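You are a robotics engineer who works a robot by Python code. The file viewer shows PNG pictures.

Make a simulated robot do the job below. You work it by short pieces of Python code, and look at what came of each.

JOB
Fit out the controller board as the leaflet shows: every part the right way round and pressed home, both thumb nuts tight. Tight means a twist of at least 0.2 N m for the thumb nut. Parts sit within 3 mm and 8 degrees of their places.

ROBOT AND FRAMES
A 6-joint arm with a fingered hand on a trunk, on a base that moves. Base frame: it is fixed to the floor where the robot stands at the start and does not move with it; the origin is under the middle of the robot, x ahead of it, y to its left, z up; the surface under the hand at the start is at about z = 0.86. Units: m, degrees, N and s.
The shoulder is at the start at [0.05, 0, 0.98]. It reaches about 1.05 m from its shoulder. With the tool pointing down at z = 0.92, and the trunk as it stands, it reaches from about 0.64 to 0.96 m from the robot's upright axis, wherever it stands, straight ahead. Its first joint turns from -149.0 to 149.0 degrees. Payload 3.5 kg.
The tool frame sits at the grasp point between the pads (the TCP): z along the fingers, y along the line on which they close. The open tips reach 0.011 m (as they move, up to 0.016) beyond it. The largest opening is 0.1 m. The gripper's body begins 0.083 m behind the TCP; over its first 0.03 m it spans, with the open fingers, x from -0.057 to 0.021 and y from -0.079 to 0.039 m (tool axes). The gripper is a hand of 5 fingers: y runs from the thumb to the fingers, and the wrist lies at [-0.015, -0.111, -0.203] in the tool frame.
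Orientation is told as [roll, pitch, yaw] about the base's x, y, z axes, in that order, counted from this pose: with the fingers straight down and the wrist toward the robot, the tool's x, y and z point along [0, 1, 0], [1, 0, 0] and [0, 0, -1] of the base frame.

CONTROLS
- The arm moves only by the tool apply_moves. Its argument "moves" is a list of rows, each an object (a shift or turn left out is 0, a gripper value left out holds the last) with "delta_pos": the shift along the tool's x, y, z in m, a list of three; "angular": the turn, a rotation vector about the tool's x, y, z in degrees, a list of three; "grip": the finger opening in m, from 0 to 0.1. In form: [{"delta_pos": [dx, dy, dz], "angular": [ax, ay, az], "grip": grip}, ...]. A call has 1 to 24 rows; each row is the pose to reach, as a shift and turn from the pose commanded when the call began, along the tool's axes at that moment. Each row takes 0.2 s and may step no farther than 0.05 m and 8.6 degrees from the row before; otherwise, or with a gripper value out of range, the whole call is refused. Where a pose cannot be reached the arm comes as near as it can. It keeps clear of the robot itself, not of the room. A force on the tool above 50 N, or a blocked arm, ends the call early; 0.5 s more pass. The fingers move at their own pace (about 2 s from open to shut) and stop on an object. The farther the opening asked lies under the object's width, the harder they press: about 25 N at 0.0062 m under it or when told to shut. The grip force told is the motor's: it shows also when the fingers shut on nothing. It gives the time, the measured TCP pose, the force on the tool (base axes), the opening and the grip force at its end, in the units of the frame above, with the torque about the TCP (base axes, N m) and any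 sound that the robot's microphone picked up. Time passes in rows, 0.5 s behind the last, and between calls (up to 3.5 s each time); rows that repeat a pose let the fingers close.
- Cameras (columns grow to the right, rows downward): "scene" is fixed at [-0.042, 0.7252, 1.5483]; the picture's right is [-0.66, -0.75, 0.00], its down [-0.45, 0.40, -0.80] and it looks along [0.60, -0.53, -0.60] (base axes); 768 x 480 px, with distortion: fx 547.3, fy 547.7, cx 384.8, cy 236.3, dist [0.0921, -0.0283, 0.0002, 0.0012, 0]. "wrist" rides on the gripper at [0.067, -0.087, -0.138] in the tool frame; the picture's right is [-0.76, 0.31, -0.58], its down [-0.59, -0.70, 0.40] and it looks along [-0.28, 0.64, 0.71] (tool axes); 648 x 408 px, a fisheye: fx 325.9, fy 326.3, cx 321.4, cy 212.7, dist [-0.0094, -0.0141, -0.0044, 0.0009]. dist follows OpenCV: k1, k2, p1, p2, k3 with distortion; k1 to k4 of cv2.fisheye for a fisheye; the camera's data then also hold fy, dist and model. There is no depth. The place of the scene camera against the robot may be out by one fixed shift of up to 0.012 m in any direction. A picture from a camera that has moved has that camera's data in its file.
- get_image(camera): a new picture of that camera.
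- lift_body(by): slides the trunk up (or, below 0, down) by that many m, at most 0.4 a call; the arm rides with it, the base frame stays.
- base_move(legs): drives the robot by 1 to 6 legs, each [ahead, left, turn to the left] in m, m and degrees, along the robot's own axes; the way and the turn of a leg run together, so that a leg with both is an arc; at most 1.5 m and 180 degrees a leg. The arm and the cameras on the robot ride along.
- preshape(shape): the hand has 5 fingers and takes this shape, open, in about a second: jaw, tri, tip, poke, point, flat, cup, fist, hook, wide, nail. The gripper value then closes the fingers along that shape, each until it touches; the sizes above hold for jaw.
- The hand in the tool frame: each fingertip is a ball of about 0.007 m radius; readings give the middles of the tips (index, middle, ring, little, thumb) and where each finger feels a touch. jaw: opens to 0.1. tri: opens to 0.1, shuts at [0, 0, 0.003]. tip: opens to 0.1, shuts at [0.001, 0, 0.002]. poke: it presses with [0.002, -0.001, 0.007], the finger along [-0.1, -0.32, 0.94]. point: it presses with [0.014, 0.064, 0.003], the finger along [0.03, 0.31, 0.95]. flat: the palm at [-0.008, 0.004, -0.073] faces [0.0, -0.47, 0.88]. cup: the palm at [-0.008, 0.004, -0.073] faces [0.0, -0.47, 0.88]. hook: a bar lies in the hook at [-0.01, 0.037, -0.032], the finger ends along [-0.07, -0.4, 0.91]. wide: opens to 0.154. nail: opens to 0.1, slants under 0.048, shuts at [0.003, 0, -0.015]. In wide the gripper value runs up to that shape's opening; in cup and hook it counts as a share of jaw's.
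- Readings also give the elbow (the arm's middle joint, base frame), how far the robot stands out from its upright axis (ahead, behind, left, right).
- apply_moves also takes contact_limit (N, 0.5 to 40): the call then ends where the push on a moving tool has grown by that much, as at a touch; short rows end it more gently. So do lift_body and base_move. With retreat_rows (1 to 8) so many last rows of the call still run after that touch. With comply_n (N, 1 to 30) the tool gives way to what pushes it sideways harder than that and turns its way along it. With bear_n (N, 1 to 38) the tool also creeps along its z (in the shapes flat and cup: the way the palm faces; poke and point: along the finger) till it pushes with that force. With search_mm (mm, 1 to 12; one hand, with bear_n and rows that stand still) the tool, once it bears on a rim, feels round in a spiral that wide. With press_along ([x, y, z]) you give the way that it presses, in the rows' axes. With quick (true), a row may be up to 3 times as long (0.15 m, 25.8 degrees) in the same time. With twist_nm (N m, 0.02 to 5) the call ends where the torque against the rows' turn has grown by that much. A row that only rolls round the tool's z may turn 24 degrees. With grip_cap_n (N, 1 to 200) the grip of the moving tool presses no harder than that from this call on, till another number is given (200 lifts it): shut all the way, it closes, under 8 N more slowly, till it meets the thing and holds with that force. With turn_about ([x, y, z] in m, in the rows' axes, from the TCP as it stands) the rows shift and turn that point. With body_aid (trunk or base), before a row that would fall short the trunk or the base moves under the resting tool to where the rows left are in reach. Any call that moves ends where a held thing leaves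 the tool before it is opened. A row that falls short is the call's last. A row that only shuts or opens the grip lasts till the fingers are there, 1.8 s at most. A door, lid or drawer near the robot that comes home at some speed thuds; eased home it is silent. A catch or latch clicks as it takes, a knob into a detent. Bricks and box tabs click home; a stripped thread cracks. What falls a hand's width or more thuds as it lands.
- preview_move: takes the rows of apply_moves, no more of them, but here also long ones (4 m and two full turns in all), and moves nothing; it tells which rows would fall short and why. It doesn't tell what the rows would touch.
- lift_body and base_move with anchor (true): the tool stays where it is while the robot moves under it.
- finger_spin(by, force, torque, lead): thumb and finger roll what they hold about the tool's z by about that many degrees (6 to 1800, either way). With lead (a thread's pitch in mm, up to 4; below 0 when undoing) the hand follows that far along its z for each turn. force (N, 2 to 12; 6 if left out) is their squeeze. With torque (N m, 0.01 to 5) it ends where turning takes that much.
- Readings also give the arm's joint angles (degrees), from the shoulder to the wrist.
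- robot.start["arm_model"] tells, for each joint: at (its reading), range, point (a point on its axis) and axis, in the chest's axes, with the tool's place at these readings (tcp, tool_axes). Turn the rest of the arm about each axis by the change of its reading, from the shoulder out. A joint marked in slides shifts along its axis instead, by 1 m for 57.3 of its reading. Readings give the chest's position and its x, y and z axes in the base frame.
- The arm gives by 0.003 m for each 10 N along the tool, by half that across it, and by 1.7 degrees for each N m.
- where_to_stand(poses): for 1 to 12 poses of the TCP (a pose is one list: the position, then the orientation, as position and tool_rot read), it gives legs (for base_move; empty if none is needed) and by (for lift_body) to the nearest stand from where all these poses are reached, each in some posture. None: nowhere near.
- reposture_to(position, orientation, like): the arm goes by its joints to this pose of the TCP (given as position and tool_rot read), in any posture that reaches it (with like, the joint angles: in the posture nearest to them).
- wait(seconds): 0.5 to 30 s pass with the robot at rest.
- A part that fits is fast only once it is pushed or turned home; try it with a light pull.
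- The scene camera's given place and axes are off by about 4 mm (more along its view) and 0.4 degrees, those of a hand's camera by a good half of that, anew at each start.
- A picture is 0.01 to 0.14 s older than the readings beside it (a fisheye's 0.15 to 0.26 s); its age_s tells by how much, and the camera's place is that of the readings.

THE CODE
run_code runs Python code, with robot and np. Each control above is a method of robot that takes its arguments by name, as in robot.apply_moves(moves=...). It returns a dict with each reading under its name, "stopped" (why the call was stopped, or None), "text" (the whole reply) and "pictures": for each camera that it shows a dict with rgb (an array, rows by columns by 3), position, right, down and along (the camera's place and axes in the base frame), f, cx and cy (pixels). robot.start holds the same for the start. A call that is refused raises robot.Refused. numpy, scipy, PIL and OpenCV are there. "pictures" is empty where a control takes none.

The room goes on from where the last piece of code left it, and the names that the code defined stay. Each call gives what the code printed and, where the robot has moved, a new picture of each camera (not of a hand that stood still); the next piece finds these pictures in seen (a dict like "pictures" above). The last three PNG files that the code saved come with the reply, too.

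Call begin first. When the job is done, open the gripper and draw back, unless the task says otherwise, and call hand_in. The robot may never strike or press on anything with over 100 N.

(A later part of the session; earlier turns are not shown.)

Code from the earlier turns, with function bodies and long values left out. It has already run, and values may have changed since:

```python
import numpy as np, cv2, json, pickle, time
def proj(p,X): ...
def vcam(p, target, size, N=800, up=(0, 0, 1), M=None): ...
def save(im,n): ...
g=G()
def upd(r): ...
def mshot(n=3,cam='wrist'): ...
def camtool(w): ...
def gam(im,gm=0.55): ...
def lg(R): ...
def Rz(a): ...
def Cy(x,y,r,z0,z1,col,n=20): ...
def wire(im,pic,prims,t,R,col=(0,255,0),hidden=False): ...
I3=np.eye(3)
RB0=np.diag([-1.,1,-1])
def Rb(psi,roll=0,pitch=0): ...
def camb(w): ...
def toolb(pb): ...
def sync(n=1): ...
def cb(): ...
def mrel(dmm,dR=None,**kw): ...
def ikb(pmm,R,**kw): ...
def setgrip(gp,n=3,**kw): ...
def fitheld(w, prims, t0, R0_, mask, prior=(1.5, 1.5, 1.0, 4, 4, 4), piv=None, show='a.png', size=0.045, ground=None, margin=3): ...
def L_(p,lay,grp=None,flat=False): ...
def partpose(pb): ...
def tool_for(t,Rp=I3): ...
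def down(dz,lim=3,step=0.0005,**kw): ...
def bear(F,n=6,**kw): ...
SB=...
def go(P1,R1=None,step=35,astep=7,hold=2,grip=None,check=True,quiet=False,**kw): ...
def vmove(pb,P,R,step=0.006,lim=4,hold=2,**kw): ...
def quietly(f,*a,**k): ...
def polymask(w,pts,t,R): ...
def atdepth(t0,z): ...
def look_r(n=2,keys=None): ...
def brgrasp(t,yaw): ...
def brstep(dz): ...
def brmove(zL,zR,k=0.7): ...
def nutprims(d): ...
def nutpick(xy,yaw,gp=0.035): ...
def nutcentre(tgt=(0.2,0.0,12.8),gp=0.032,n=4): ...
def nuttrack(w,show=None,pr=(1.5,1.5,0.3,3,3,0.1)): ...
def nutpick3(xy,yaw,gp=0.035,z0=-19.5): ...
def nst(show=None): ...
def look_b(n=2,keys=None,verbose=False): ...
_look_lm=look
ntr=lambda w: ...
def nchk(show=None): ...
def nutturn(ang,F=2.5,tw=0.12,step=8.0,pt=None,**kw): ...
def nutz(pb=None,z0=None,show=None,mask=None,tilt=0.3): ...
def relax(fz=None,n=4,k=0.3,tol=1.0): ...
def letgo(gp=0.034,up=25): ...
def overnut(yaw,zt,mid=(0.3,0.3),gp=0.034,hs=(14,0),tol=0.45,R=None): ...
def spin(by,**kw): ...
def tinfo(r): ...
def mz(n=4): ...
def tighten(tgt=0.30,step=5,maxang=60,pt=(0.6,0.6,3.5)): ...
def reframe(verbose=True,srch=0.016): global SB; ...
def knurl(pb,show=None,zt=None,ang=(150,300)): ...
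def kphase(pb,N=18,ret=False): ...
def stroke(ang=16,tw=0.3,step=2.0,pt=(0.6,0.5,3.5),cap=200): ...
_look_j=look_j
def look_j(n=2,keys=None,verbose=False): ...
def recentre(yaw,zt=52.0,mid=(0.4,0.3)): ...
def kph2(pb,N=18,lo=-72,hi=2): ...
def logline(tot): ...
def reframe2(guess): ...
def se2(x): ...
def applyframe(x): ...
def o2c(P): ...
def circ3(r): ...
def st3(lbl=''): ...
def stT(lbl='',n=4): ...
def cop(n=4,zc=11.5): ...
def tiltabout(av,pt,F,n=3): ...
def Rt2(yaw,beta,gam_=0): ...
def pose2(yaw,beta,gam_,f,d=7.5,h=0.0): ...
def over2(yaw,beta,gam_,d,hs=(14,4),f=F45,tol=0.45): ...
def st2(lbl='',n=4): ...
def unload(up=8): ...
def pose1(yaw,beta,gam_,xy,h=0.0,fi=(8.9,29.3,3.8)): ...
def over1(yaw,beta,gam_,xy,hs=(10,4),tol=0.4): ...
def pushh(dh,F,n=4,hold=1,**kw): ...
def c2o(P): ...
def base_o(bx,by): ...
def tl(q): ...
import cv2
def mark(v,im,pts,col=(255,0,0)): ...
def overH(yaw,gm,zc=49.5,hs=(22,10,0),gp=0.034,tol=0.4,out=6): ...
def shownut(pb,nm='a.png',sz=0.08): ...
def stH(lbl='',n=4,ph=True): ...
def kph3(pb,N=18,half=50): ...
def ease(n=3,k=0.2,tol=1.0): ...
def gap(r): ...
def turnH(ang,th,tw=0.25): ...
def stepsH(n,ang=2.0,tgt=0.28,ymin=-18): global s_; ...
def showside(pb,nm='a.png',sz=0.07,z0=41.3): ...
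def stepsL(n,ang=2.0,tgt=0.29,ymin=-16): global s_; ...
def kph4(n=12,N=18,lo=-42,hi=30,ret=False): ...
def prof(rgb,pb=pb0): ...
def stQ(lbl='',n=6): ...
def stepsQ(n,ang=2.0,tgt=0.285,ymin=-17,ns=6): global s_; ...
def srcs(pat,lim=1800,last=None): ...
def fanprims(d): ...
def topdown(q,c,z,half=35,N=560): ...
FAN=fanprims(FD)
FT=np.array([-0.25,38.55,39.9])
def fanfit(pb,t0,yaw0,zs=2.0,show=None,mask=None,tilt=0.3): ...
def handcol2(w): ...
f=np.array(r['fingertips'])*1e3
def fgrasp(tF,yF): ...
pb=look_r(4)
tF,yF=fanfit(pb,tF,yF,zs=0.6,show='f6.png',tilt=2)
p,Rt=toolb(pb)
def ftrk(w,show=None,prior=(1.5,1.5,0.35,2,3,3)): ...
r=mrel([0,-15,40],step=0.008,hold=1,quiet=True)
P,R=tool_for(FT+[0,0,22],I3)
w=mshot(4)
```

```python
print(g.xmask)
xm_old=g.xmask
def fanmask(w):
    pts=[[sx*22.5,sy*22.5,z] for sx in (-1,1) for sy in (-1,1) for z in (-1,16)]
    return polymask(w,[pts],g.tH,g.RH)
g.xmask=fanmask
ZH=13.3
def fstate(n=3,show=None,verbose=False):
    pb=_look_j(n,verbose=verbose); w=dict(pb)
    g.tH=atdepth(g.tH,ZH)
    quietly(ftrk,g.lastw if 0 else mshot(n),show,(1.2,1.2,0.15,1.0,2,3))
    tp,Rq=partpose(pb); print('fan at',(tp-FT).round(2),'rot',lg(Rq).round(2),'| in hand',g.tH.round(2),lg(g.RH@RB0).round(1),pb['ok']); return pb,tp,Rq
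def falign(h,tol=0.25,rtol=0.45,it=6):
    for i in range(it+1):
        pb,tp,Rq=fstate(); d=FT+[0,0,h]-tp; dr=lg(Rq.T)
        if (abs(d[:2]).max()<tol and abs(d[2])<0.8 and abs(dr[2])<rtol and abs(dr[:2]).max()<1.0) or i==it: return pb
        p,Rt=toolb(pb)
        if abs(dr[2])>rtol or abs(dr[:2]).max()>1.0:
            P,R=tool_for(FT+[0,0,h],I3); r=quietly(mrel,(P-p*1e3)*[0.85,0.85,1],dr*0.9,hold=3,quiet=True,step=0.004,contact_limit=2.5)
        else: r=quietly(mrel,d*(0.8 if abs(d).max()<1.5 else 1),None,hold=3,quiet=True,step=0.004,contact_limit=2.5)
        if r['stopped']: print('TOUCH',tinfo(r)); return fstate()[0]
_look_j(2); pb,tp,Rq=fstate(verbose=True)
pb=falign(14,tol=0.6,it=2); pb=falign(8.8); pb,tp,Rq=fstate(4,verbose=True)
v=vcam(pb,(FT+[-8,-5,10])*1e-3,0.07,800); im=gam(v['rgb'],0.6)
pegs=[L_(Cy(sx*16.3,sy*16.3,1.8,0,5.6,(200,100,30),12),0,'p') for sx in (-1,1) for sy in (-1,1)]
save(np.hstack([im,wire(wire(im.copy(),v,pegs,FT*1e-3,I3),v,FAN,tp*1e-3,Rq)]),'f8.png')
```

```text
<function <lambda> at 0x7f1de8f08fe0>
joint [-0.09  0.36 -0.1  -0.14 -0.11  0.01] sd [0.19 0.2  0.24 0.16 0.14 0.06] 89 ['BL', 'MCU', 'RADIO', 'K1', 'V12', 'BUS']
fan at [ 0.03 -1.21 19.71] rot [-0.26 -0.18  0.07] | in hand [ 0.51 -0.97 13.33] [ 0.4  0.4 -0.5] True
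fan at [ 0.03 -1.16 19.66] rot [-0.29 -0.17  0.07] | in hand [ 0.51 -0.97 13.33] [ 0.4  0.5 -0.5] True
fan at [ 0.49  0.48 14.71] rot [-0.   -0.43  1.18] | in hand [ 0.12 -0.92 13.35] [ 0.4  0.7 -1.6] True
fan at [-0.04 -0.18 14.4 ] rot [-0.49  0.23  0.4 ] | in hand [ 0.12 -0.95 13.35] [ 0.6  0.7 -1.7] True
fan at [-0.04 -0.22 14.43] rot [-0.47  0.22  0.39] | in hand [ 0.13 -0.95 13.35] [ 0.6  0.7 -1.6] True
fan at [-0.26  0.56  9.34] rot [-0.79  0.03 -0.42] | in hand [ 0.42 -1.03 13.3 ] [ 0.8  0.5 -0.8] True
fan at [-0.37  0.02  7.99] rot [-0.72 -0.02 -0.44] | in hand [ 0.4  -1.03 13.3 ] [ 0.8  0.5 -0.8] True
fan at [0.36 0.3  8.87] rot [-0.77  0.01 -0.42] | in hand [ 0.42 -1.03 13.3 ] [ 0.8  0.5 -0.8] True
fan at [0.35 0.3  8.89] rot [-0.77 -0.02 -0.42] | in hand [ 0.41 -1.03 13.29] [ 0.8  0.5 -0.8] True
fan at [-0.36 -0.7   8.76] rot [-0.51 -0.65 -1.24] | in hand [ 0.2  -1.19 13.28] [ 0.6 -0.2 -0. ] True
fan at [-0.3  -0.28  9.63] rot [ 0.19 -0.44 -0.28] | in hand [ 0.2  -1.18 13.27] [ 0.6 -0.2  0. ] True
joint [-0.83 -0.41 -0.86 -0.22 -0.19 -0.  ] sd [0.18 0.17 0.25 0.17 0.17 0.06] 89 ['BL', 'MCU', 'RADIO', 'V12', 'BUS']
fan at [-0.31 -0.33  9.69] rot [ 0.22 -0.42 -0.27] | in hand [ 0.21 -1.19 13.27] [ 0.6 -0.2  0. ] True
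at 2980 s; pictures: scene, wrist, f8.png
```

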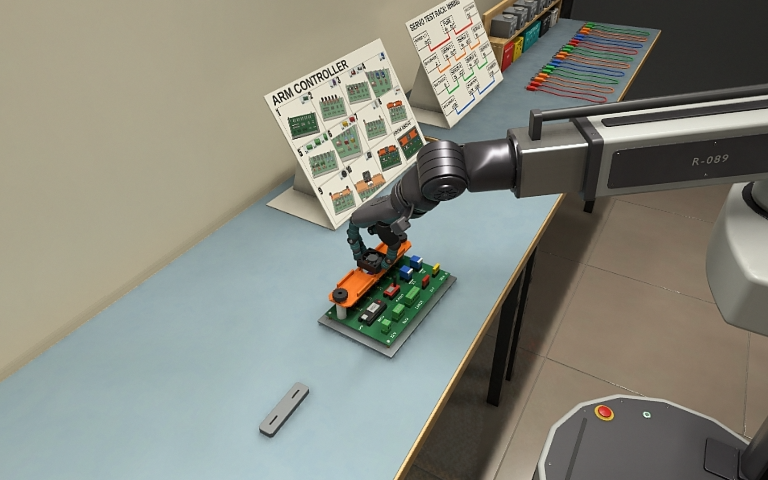

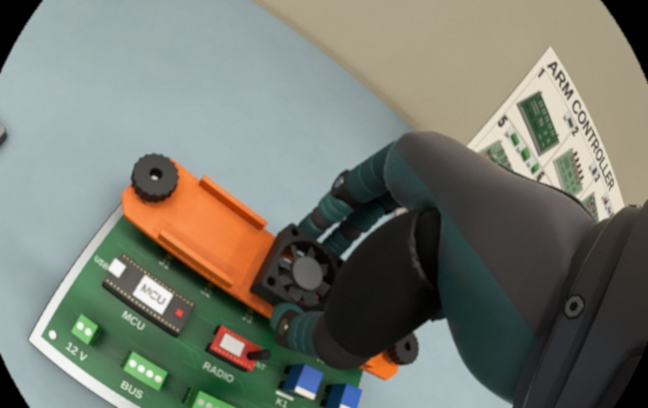

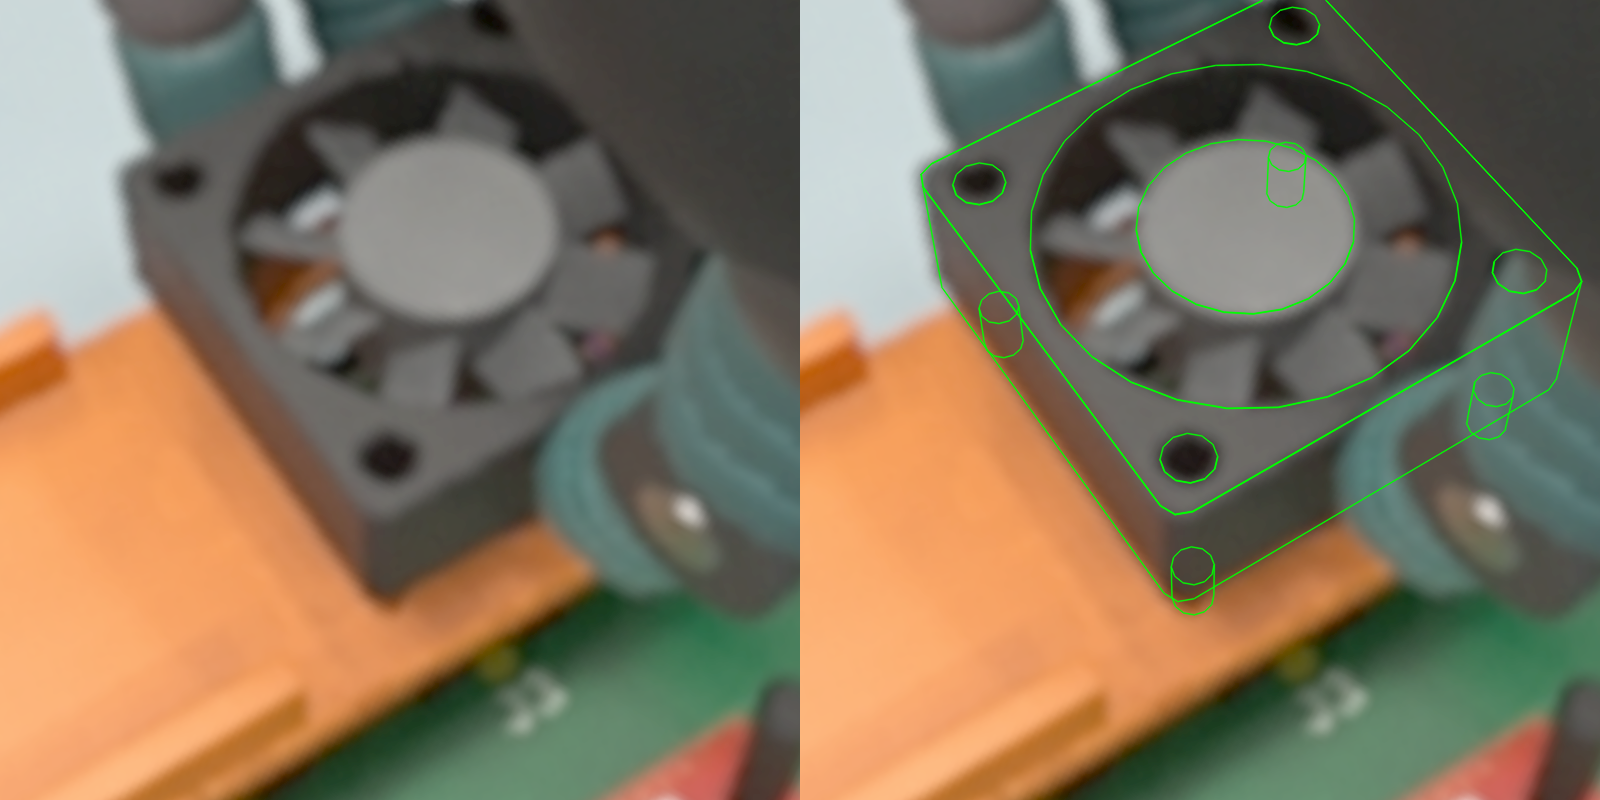

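```python
r=quietly(mrel,[0.25,0.3,-2.0],hold=3,quiet=True,step=0.001,contact_limit=2); print(r['stopped'],tinfo(r)); pb,tp,Rq=fstate()
d=FT-tp; r=quietly(mrel,[d[0]*0.6,d[1]*0.6,-1.0],hold=2,quiet=True,step=0.001,contact_limit=2); print(r['stopped'],tinfo(r)); pb,tp,Rq=fstate()
r=down(tp[2]-FT[2]+0.3,lim=2.0,step=0.0004); sync(1); pb,tp,Rq=fstate(show='f9.png')
```

```text
None gf 7.7 w 38.2 F [ 0.5  0.5 -0.5] M [-0.02, -0.04, 0.01] touch [[8.7, 18.6, 4.0], [-8.5, 20.4, 3.6], [-0.7, -21.4, 2.2]]
fan at [0.72 1.28 7.21] rot [0.19 0.79 1.1 ] | in hand [ 0.22 -0.95 13.3 ] [ 0.7  1.  -1.4] True
None gf 8.0 w 30.6 F [-0.1 -0.3  0.2] M [0.01, 0.02, 0.0] touch [[9.2, 19.2, 4.4], [-8.6, 19.2, 3.7], [1.8, -21.6, 3.5]]
fan at [0.19 0.44 5.62] rot [-1.03 -1.15 -0.41] | in hand [ 0.52 -1.13 13.4 ] [ 1.8 -0.9  0.1] True
stopped: stopped in row 7: the force on the tool changed by as much as was asked; the commanded pos
t=2984.4 idx [ 9.  21.1  2.5] th [  0.4 -22.6   2.5] gf 7.6 touch [[9.4, 20.2, 3.1], [0.2, -21.5, 3.6]] F [0.8, -1.1, 0.8] Fb [1.3 0.5 0.8] []
fan at [-0.05  0.13  4.43] rot [-0.2   2.97  0.42] | in hand [ 0.79 -1.   13.37] [ 1.   3.2 -0.7] True
at 2984 s; pictures: scene, wrist, f9.png
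```

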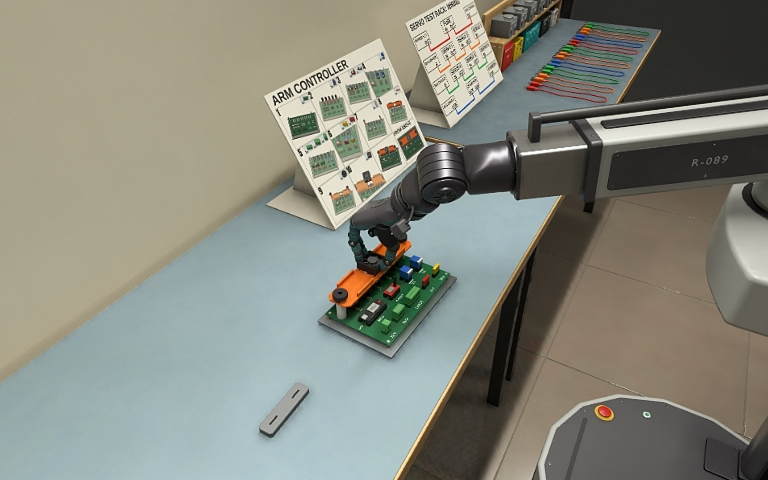

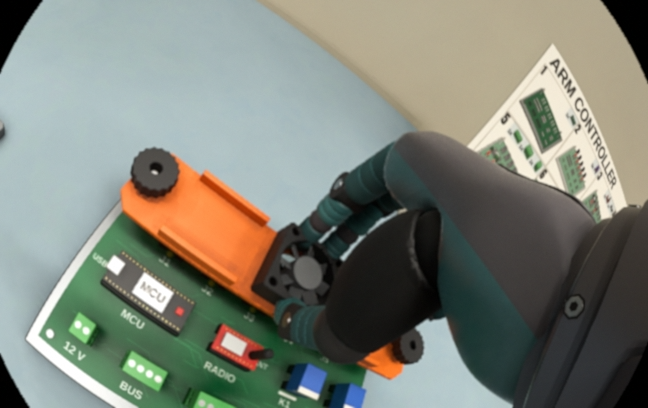

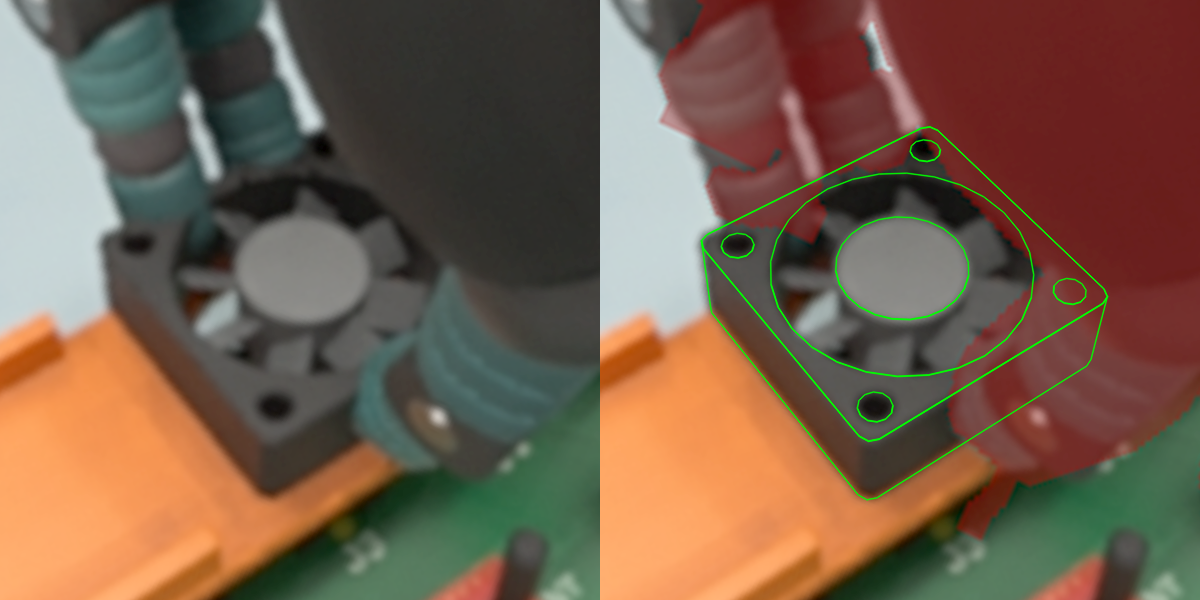

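```python
r=upd(robot.wait(seconds=0.8)); print(tinfo(r),(np.array(r['mean force'])@g.BR).round(2))
r=bear(3,6); print(tinfo(r)); pb,tp,Rq=fstate(show='f9.png')
```

```text
gf 8.4 w 30.6 F [0.5 0.5 0.6] M [0.0, 0.01, -0.01] touch [[9.2, 20.0, 2.6], [-8.8, 20.1, 5.1], [-0.4, -21.0, 3.0]] [0.45 1.31 0.81]
bear 3 t=2986.5 idx [ 9.  21.1  2.5] th [  0.4 -22.6   2.5] gf 7.8 touch [[8.2, 20.7, 3.4], [-0.4, -21.4, 3.0]] F [1.9, -0.9, 2.5] mean [1.61, -0.51, 1.74] | []
gf 7.8 w 30.6 F [1.4 1.6 2.5] M [0.02, 0.04, -0.07] touch [[8.2, 20.7, 3.4], [-8.6, 20.2, 3.8], [-0.4, -21.4, 3.0]]
fan at [0.02 0.37 3.83] rot [-0.24  3.7   0.44] | in hand [ 0.73 -0.73 13.42] [ 1.1  3.9 -0.7] True
at 2987 s; pictures: scene, wrist, f9.png
```

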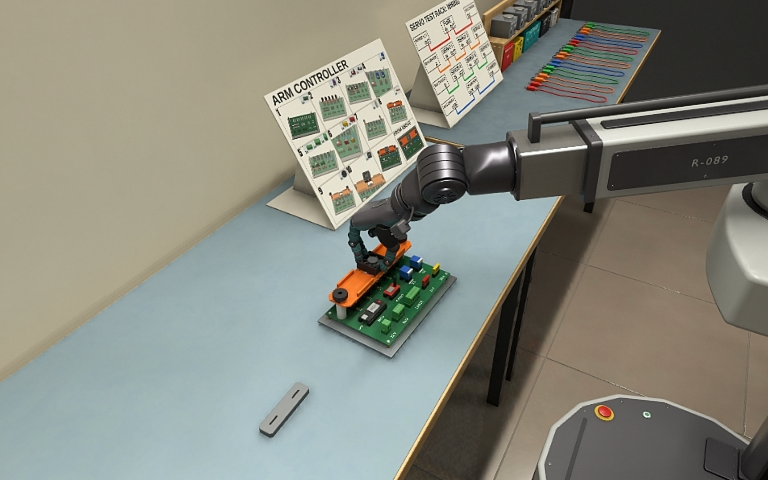

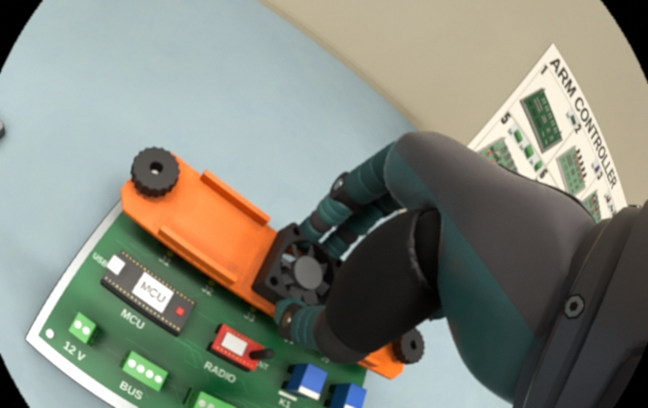

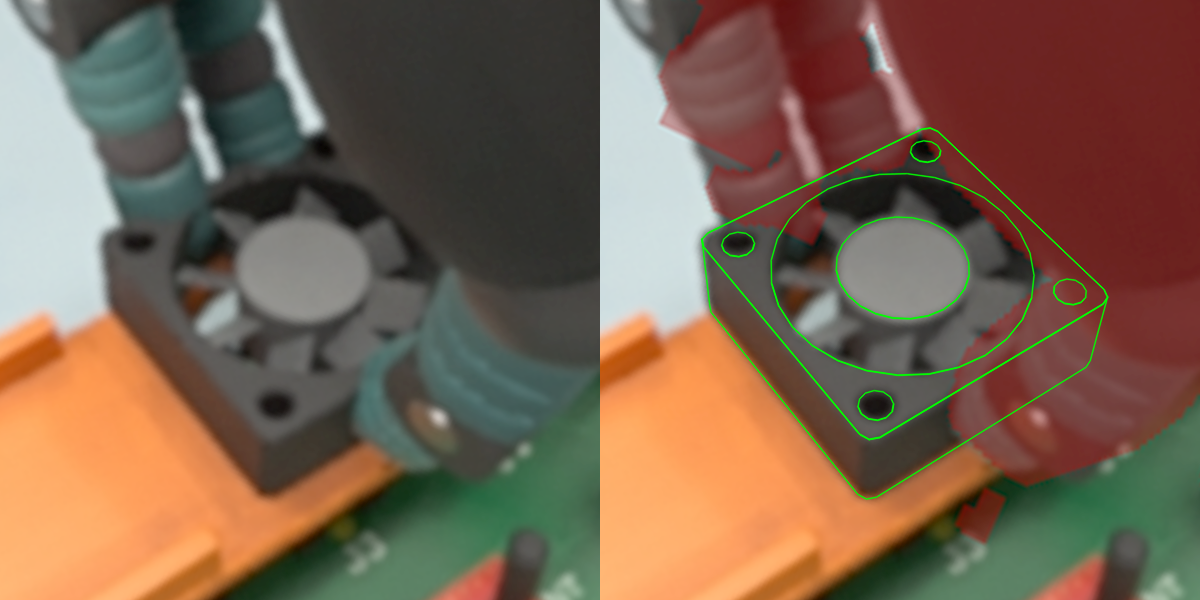

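```python
def nudge(d,rz=0,F=2.5,ry=0,n=3,hold=3):
    Rt=cb()[1]; dd=Rt.T@np.array([d[0],d[1],0.])*1e-3; a=Rt.T@np.array([0,0,-1.0]); av=Rt.T@np.array([0,ry,rz],float)
    rows=[dict(delta_pos=(dd*(i+1)/n).tolist(),angular=(av*(i+1)/n).tolist()) for i in range(n)]; rows+=[dict(rows[-1])]*hold
    r=upd(robot.apply_moves(moves=rows,bear_n=F,press_along=a.tolist(),turn_about=(g.tH*1e-3).tolist())); keep=dict(r)
    hs=[l for l in r['text'].split('\n') if l.startswith('heard')]
    print('nudge',d,rz,'F',(np.array(r['mean force'])@g.BR).round(1),'M',(np.array(r['ft_torque'])@g.BR).round(2),'gap %.1f'%(r['fingertips'][0][1]*1e3-r['fingertips'][4][1]*1e3),r['stopped'],hs); sync(1); return keep
r=nudge([0.35,0.5],-0.4); pb,tp,Rq=fstate()
if tp[2]-FT[2]>3:
    F=np.array(r['mean force'])@g.BR; r=nudge(np.clip(F[:2]*0.35,-0.5,0.5).round(2),-0.3); pb,tp,Rq=fstate(show='f9.png')
```

```text
nudge [0.35, 0.5] -0.4 F [-0.7  0.3  0.1] M [ 0.01 -0.02 -0.01] gap 43.7 None []
fan at [0.03 0.23 2.18] rot [-0.08  2.34 -0.18] | in hand [ 0.9  -0.95 13.48] [ 0.9  2.6 -0.7] True
at 2988 s; pictures: scene, wrist
```

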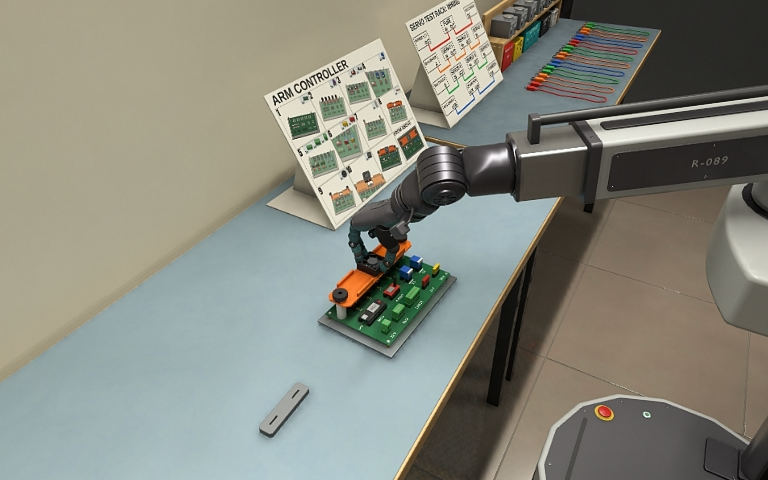

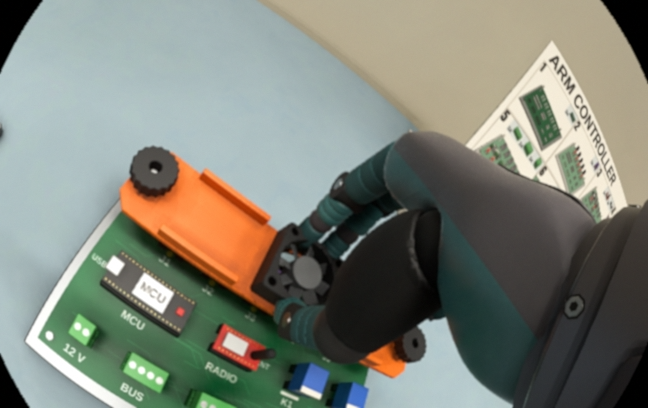

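```python
r=nudge([-0.15,0.05],0,F=3,hold=6); pb,tp,Rq=fstate()
r=nudge([0,0],0,F=5,hold=6); pb,tp,Rq=fstate(show='f9.png'); print(tinfo(g.r))
```

```text
nudge [-0.15, 0.05] 0 F [-0.2  1.5  2.6] M [-0.03 -0.01 -0.04] gap 44.6 None ['heard: snap']
fan at [ 0.07  0.54 -0.92] rot [-0.57  0.5  -0.11] | in hand [ 0.45 -0.66 13.41] [ 1.5  0.7 -0.8] True
nudge [0, 0] 0 F [-0.9  1.1  4.6] M [-0.   -0.01  0.02] gap 44.6 None []
fan at [ 0.05  0.5  -0.85] rot [-0.79  0.37 -0.12] | in hand [ 0.4  -0.87 13.4 ] [ 1.8  0.5 -0.6] True
gf 8.0 w 27.0 F [-2.3  0.2  4.2] M [-0.01, 0.0, 0.02] touch [[8.0, 20.3, 4.1], [-9.9, 20.4, 3.7], [0.3, -21.2, 2.6]]
at 2992 s; pictures: scene, wrist, f9.png
```

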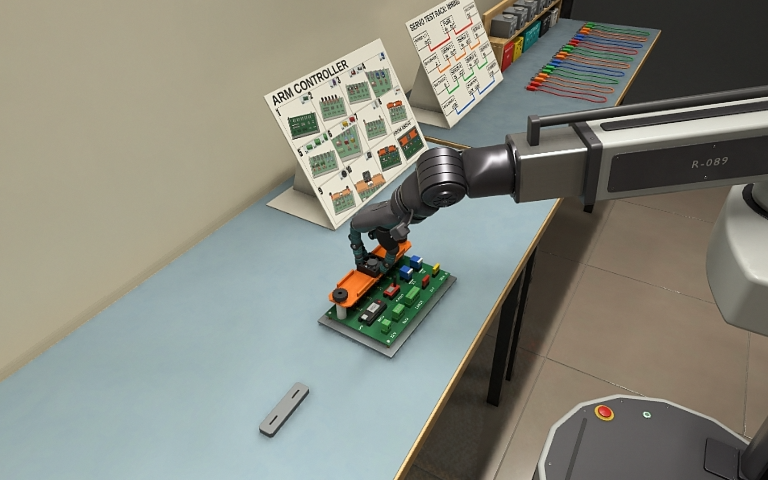

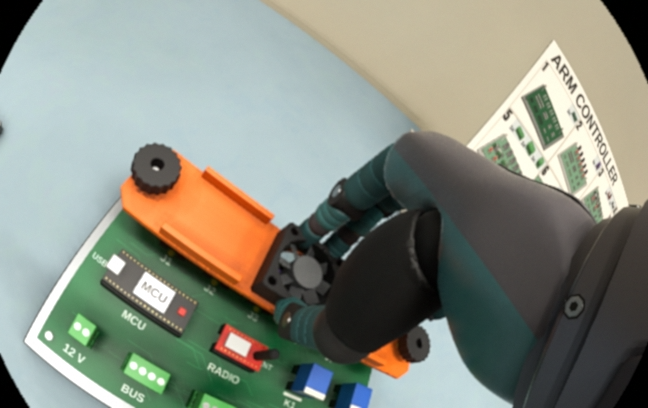

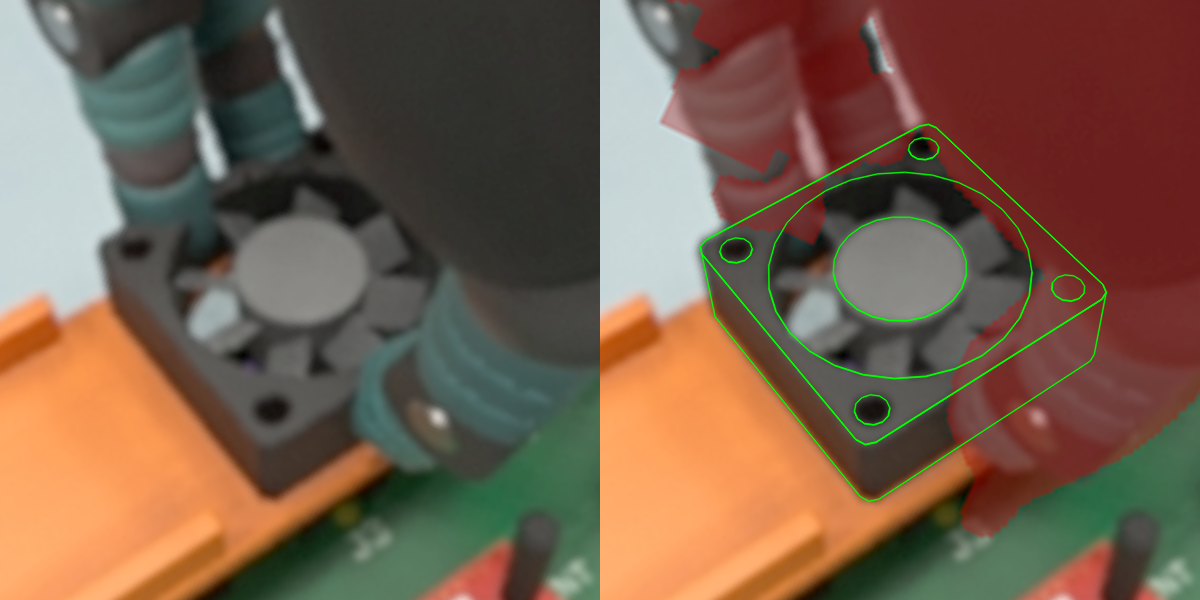

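```python
r=nudge([-0.2,0.25],0,F=2,hold=4)
r=upd(robot.apply_moves(moves=[dict(grip=0.051)]*7)); print(tinfo(r),r['stopped'],[l for l in r['text'].split('\n') if l.startswith('heard')])
r=upd(robot.wait(seconds=0.6)); print(tinfo(r))
r=mrel([0,0,32],step=0.004,contact_limit=2.5,quiet=True); print(r['stopped'],tinfo(r)); sync(1)
g.tH=None
def fanmask2(w):
    q=camb(w); pts=np.array([FT+[sx*22.5,sy*22.5,z] for sx in (-1,1) for sy in (-1,1) for z in (-1,16)]); m=np.zeros(w['rgb'].shape[:2],np.uint8)
    cv2.fillConvexPoly(m,cv2.convexHull(np.round(proj(q,pts*1e-3)).astype(np.int32)),1); return cv2.dilate(m,np.ones((5,5),np.uint8))>0
g.xmask=fanmask2
pb=_look_j(2); pb=_look_j(4,verbose=True); tF,yF=fanfit(pb,FT,0,zs=1.0,show='f9.png',tilt=2); xx=reframe(srch=0.005)
```

```text
nudge [-0.2, 0.25] 0 F [-1.2  0.9  1.9] M [-0.01  0.04  0.  ] gap 45.1 None []
gf 0.0 w 54.1 F [-0.1 -0.9 -0.7] M [0.0, -0.01, 0.0] touch [None, None, None] None []
gf 0.1 w 54.1 F [-0.2  1.   0.7] M [0.0, -0.01, -0.01] touch [None, None, None]
None gf 0.1 w 54.1 F [-0.7 -0.4  0.3] M [0.0, 0.02, -0.02] touch [None, None, None]
joint [-1.19  0.55 -1.02 -0.1  -0.15  0.08] sd [0.23 0.24 0.25 0.17 0.15 0.06] 82 ['BL', 'MCU', 'RADIO', 'K1', 'V12', 'BUS']
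fan [-0.1  39.19 38.75] yaw -0.10 sd [0.09 0.14 0.22 0.1  0.23 0.21] [6.1] | in tool [ 0.48 -1.77 44.32] [ 1.6  0.4 -0.7]
board moved [-0.01 -0.02 -0.02] n 13 res 0.14
at 2999 s; pictures: scene, wrist, f9.png
```

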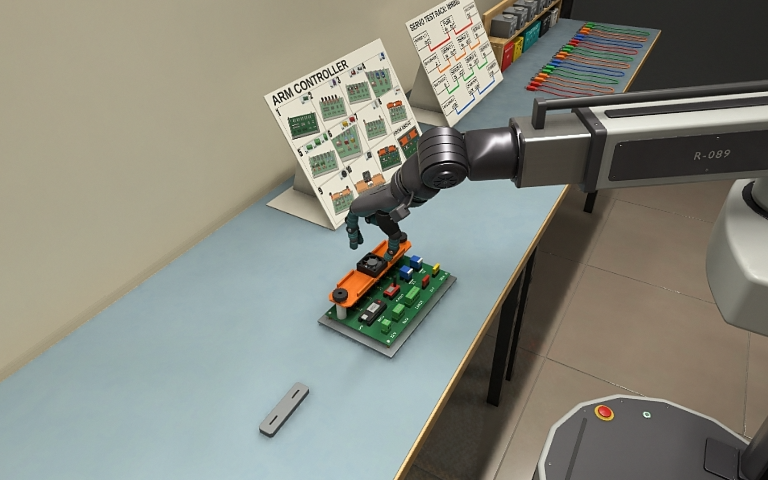

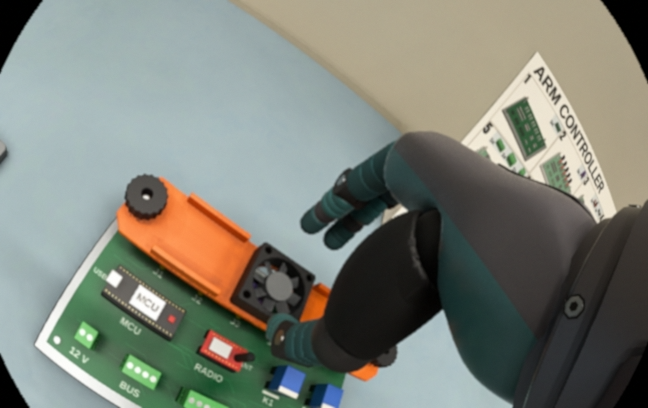

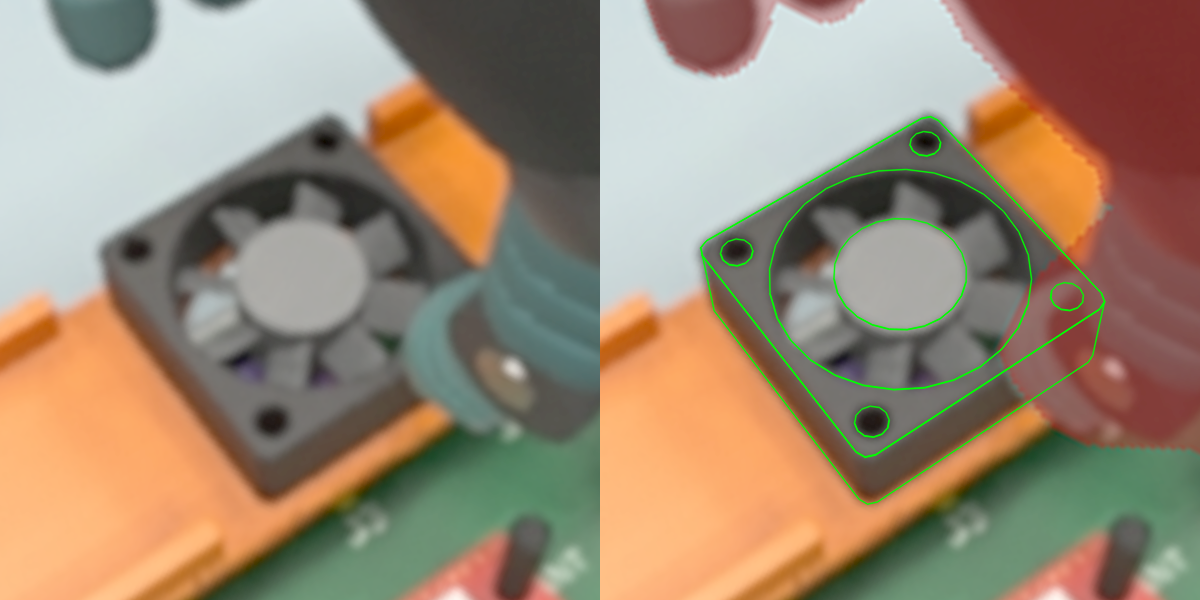

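```python
go(cb()[0]+[0,0,40],quiet=True)
IV=[]
for P,y in (([15,70,135],10),([120,60,135],-15),([110,75,120],30)):
    P=np.array(P,float)
    try: go(P,Rb(y),quiet=True); q=_look_lm(6); IV.append(q); print(q['ok'],q['position']*1e3)
    except RuntimeError as e: print(e)
def topd(q,z,x0=-135,x1=135,y0=-95,y1=85,s=5):
    X,Y=np.meshgrid(np.arange(x0,x1,1/s),np.arange(y1,y0,-1/s)); U=proj(q,np.c_[X.ravel(),Y.ravel(),np.full(X.size,z)]*1e-3).astype(np.float32)
    return cv2.remap(q['rgb'],U[:,0].reshape(X.shape),U[:,1].reshape(X.shape),cv2.INTER_CUBIC)
for i,q in enumerate(IV[:3]): save(gam(topd(q,12.0),0.8),'i%d.png'%i)
```

```text
True [-31.239  -24.0359 275.8692]
True [ 39.052   -6.7346 276.1505]
True [ 99.6483 -29.3686 260.3787]
at 3004 s; pictures: scene, wrist, i0.png, i1.png, i2.png
```

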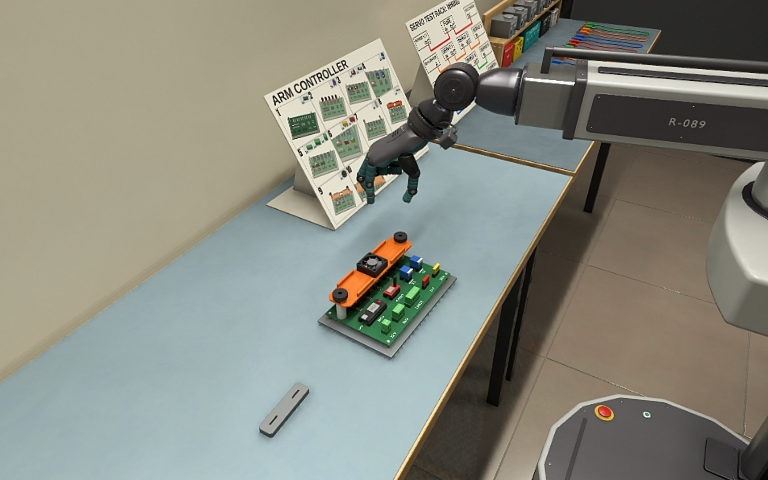

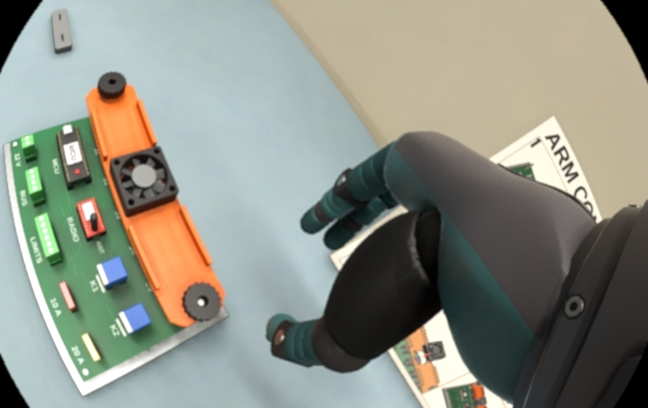

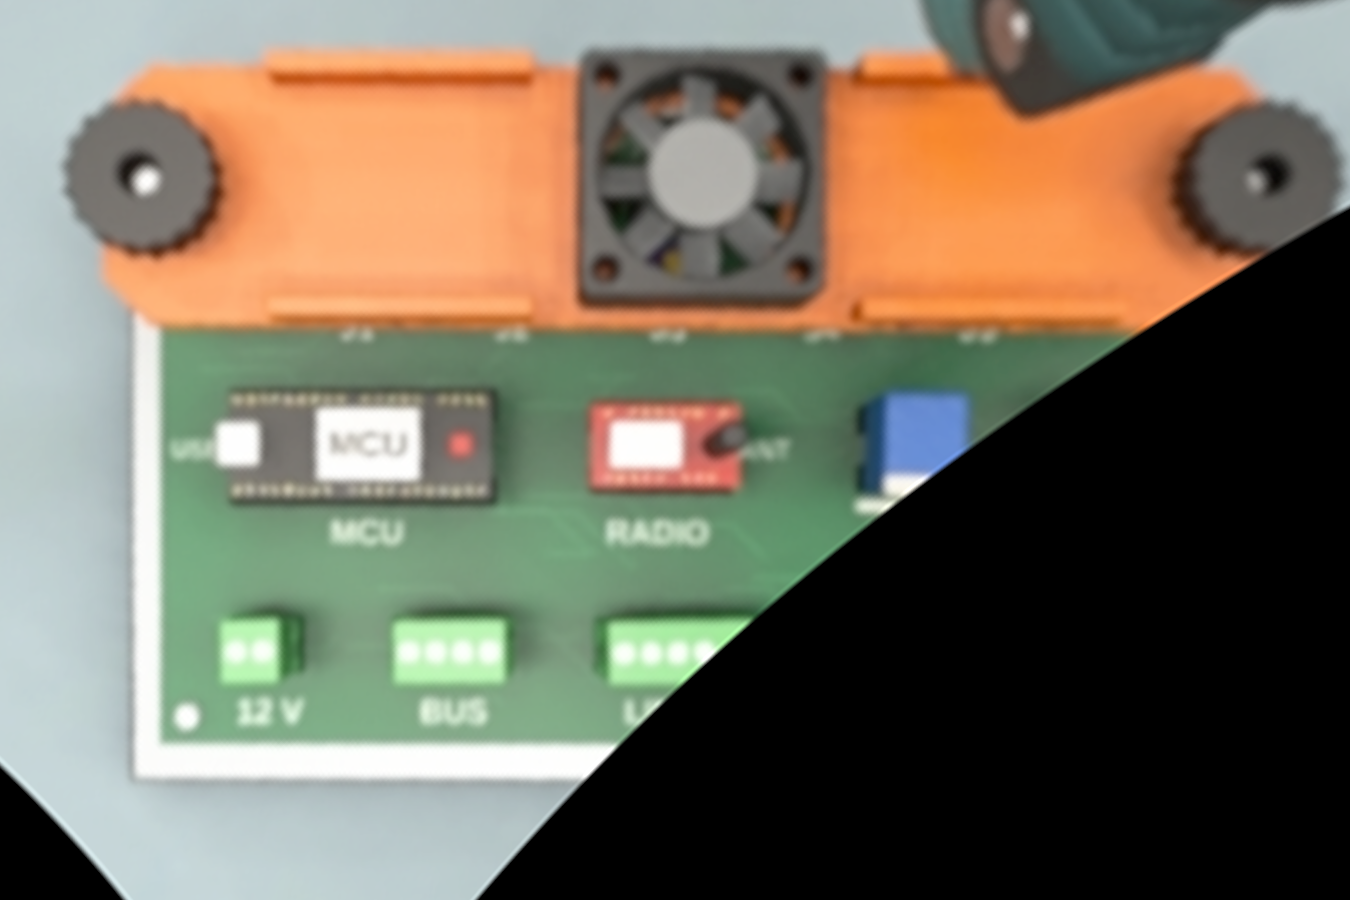

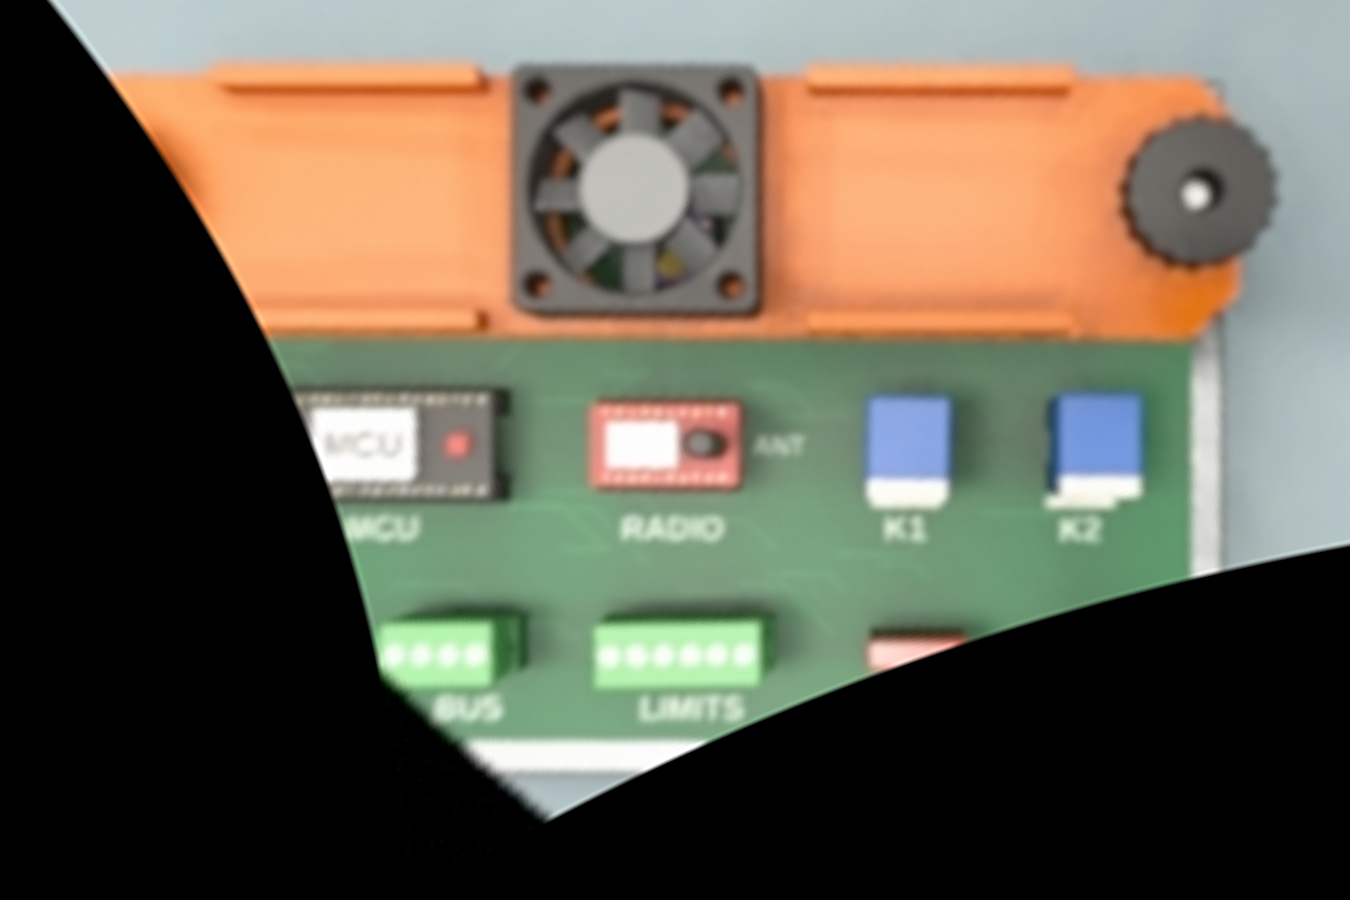

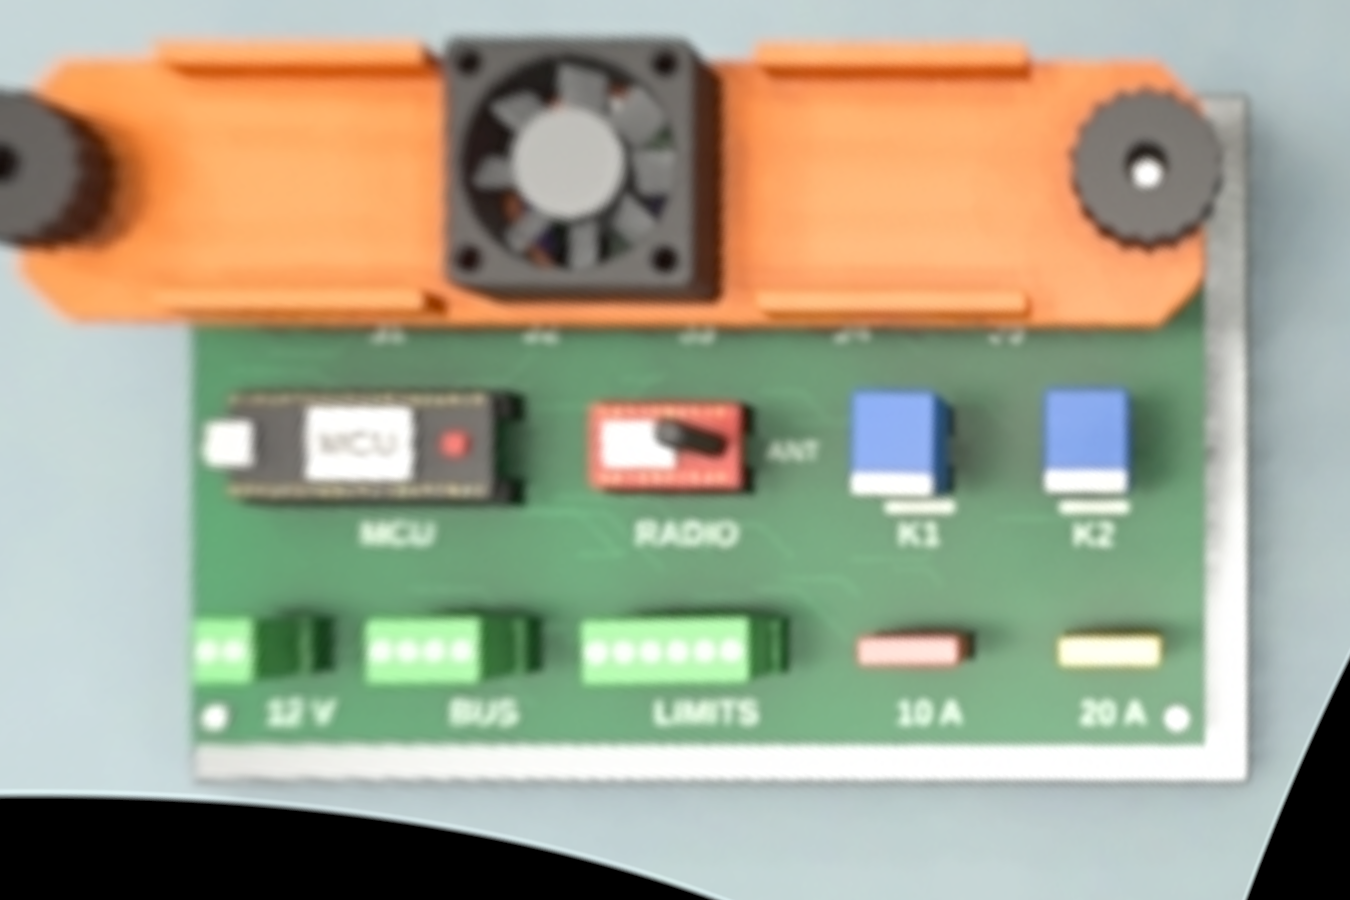

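```python
P=np.array([170.,50,250]); print(ikb(P,Rb(15)))
go(P,Rb(15),quiet=True); r=setgrip(0.09,8,grip_cap_n=200); r=upd(robot.wait(seconds=3)); print(tinfo(r)); xx=reframe(srch=0.005); print(g.Tc.round(3)); print([l for l in r['text'].split('\n') if l.startswith(('stops','heard'))])
s=mshot(6,'scene'); sb=dict(SB); sb['rgb']=s['rgb']; save(gam(vcam(sb,[0,0,0.015],0.30,900)['rgb'],0.8),'fin.png')
```

```text
{'yaw': 10.3, 'el': 15.6, 'L': 0.505, 'bend': 68.7, 'ok': True}
gf 0.0 w 90.6 F [ 0.5  0.5 -0.6] M [0.03, -0.02, 0.01] touch [None, None, None]
board moved [-0.01 -0.02 -0.02] n 13 res 0.13
[[  0.998   0.056 -10.324]
 [ -0.056   0.998   9.193]
 [  0.      0.      1.   ]]
['stops so far: 1, the hardest at 54 N']
at 3011 s; pictures: scene, wrist, fin.png
```

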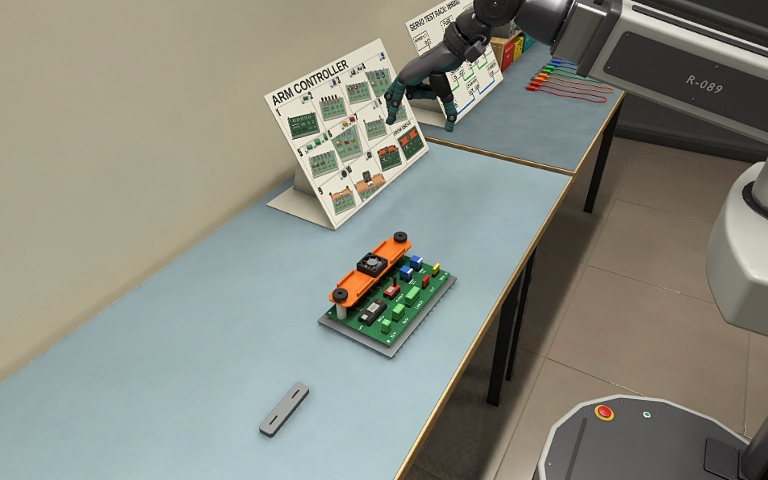

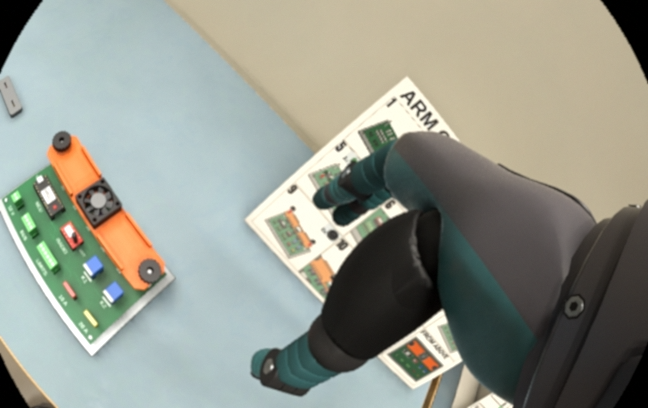

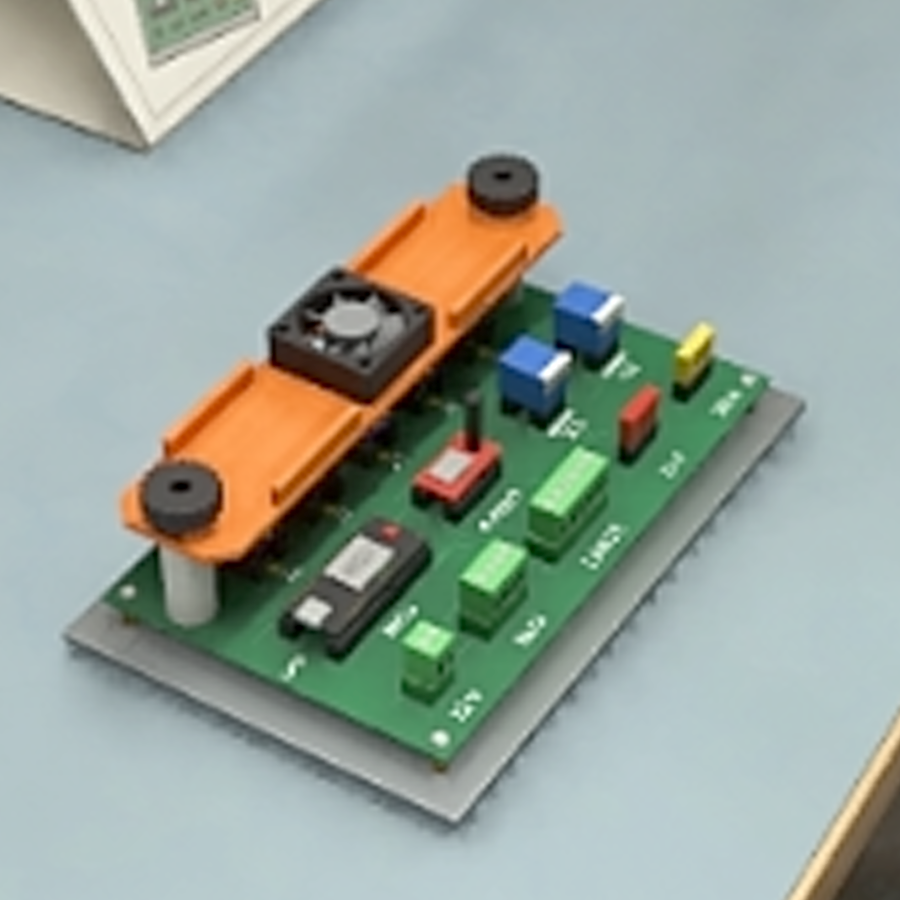

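Request:
hand_in()

```text
Handed in.
```

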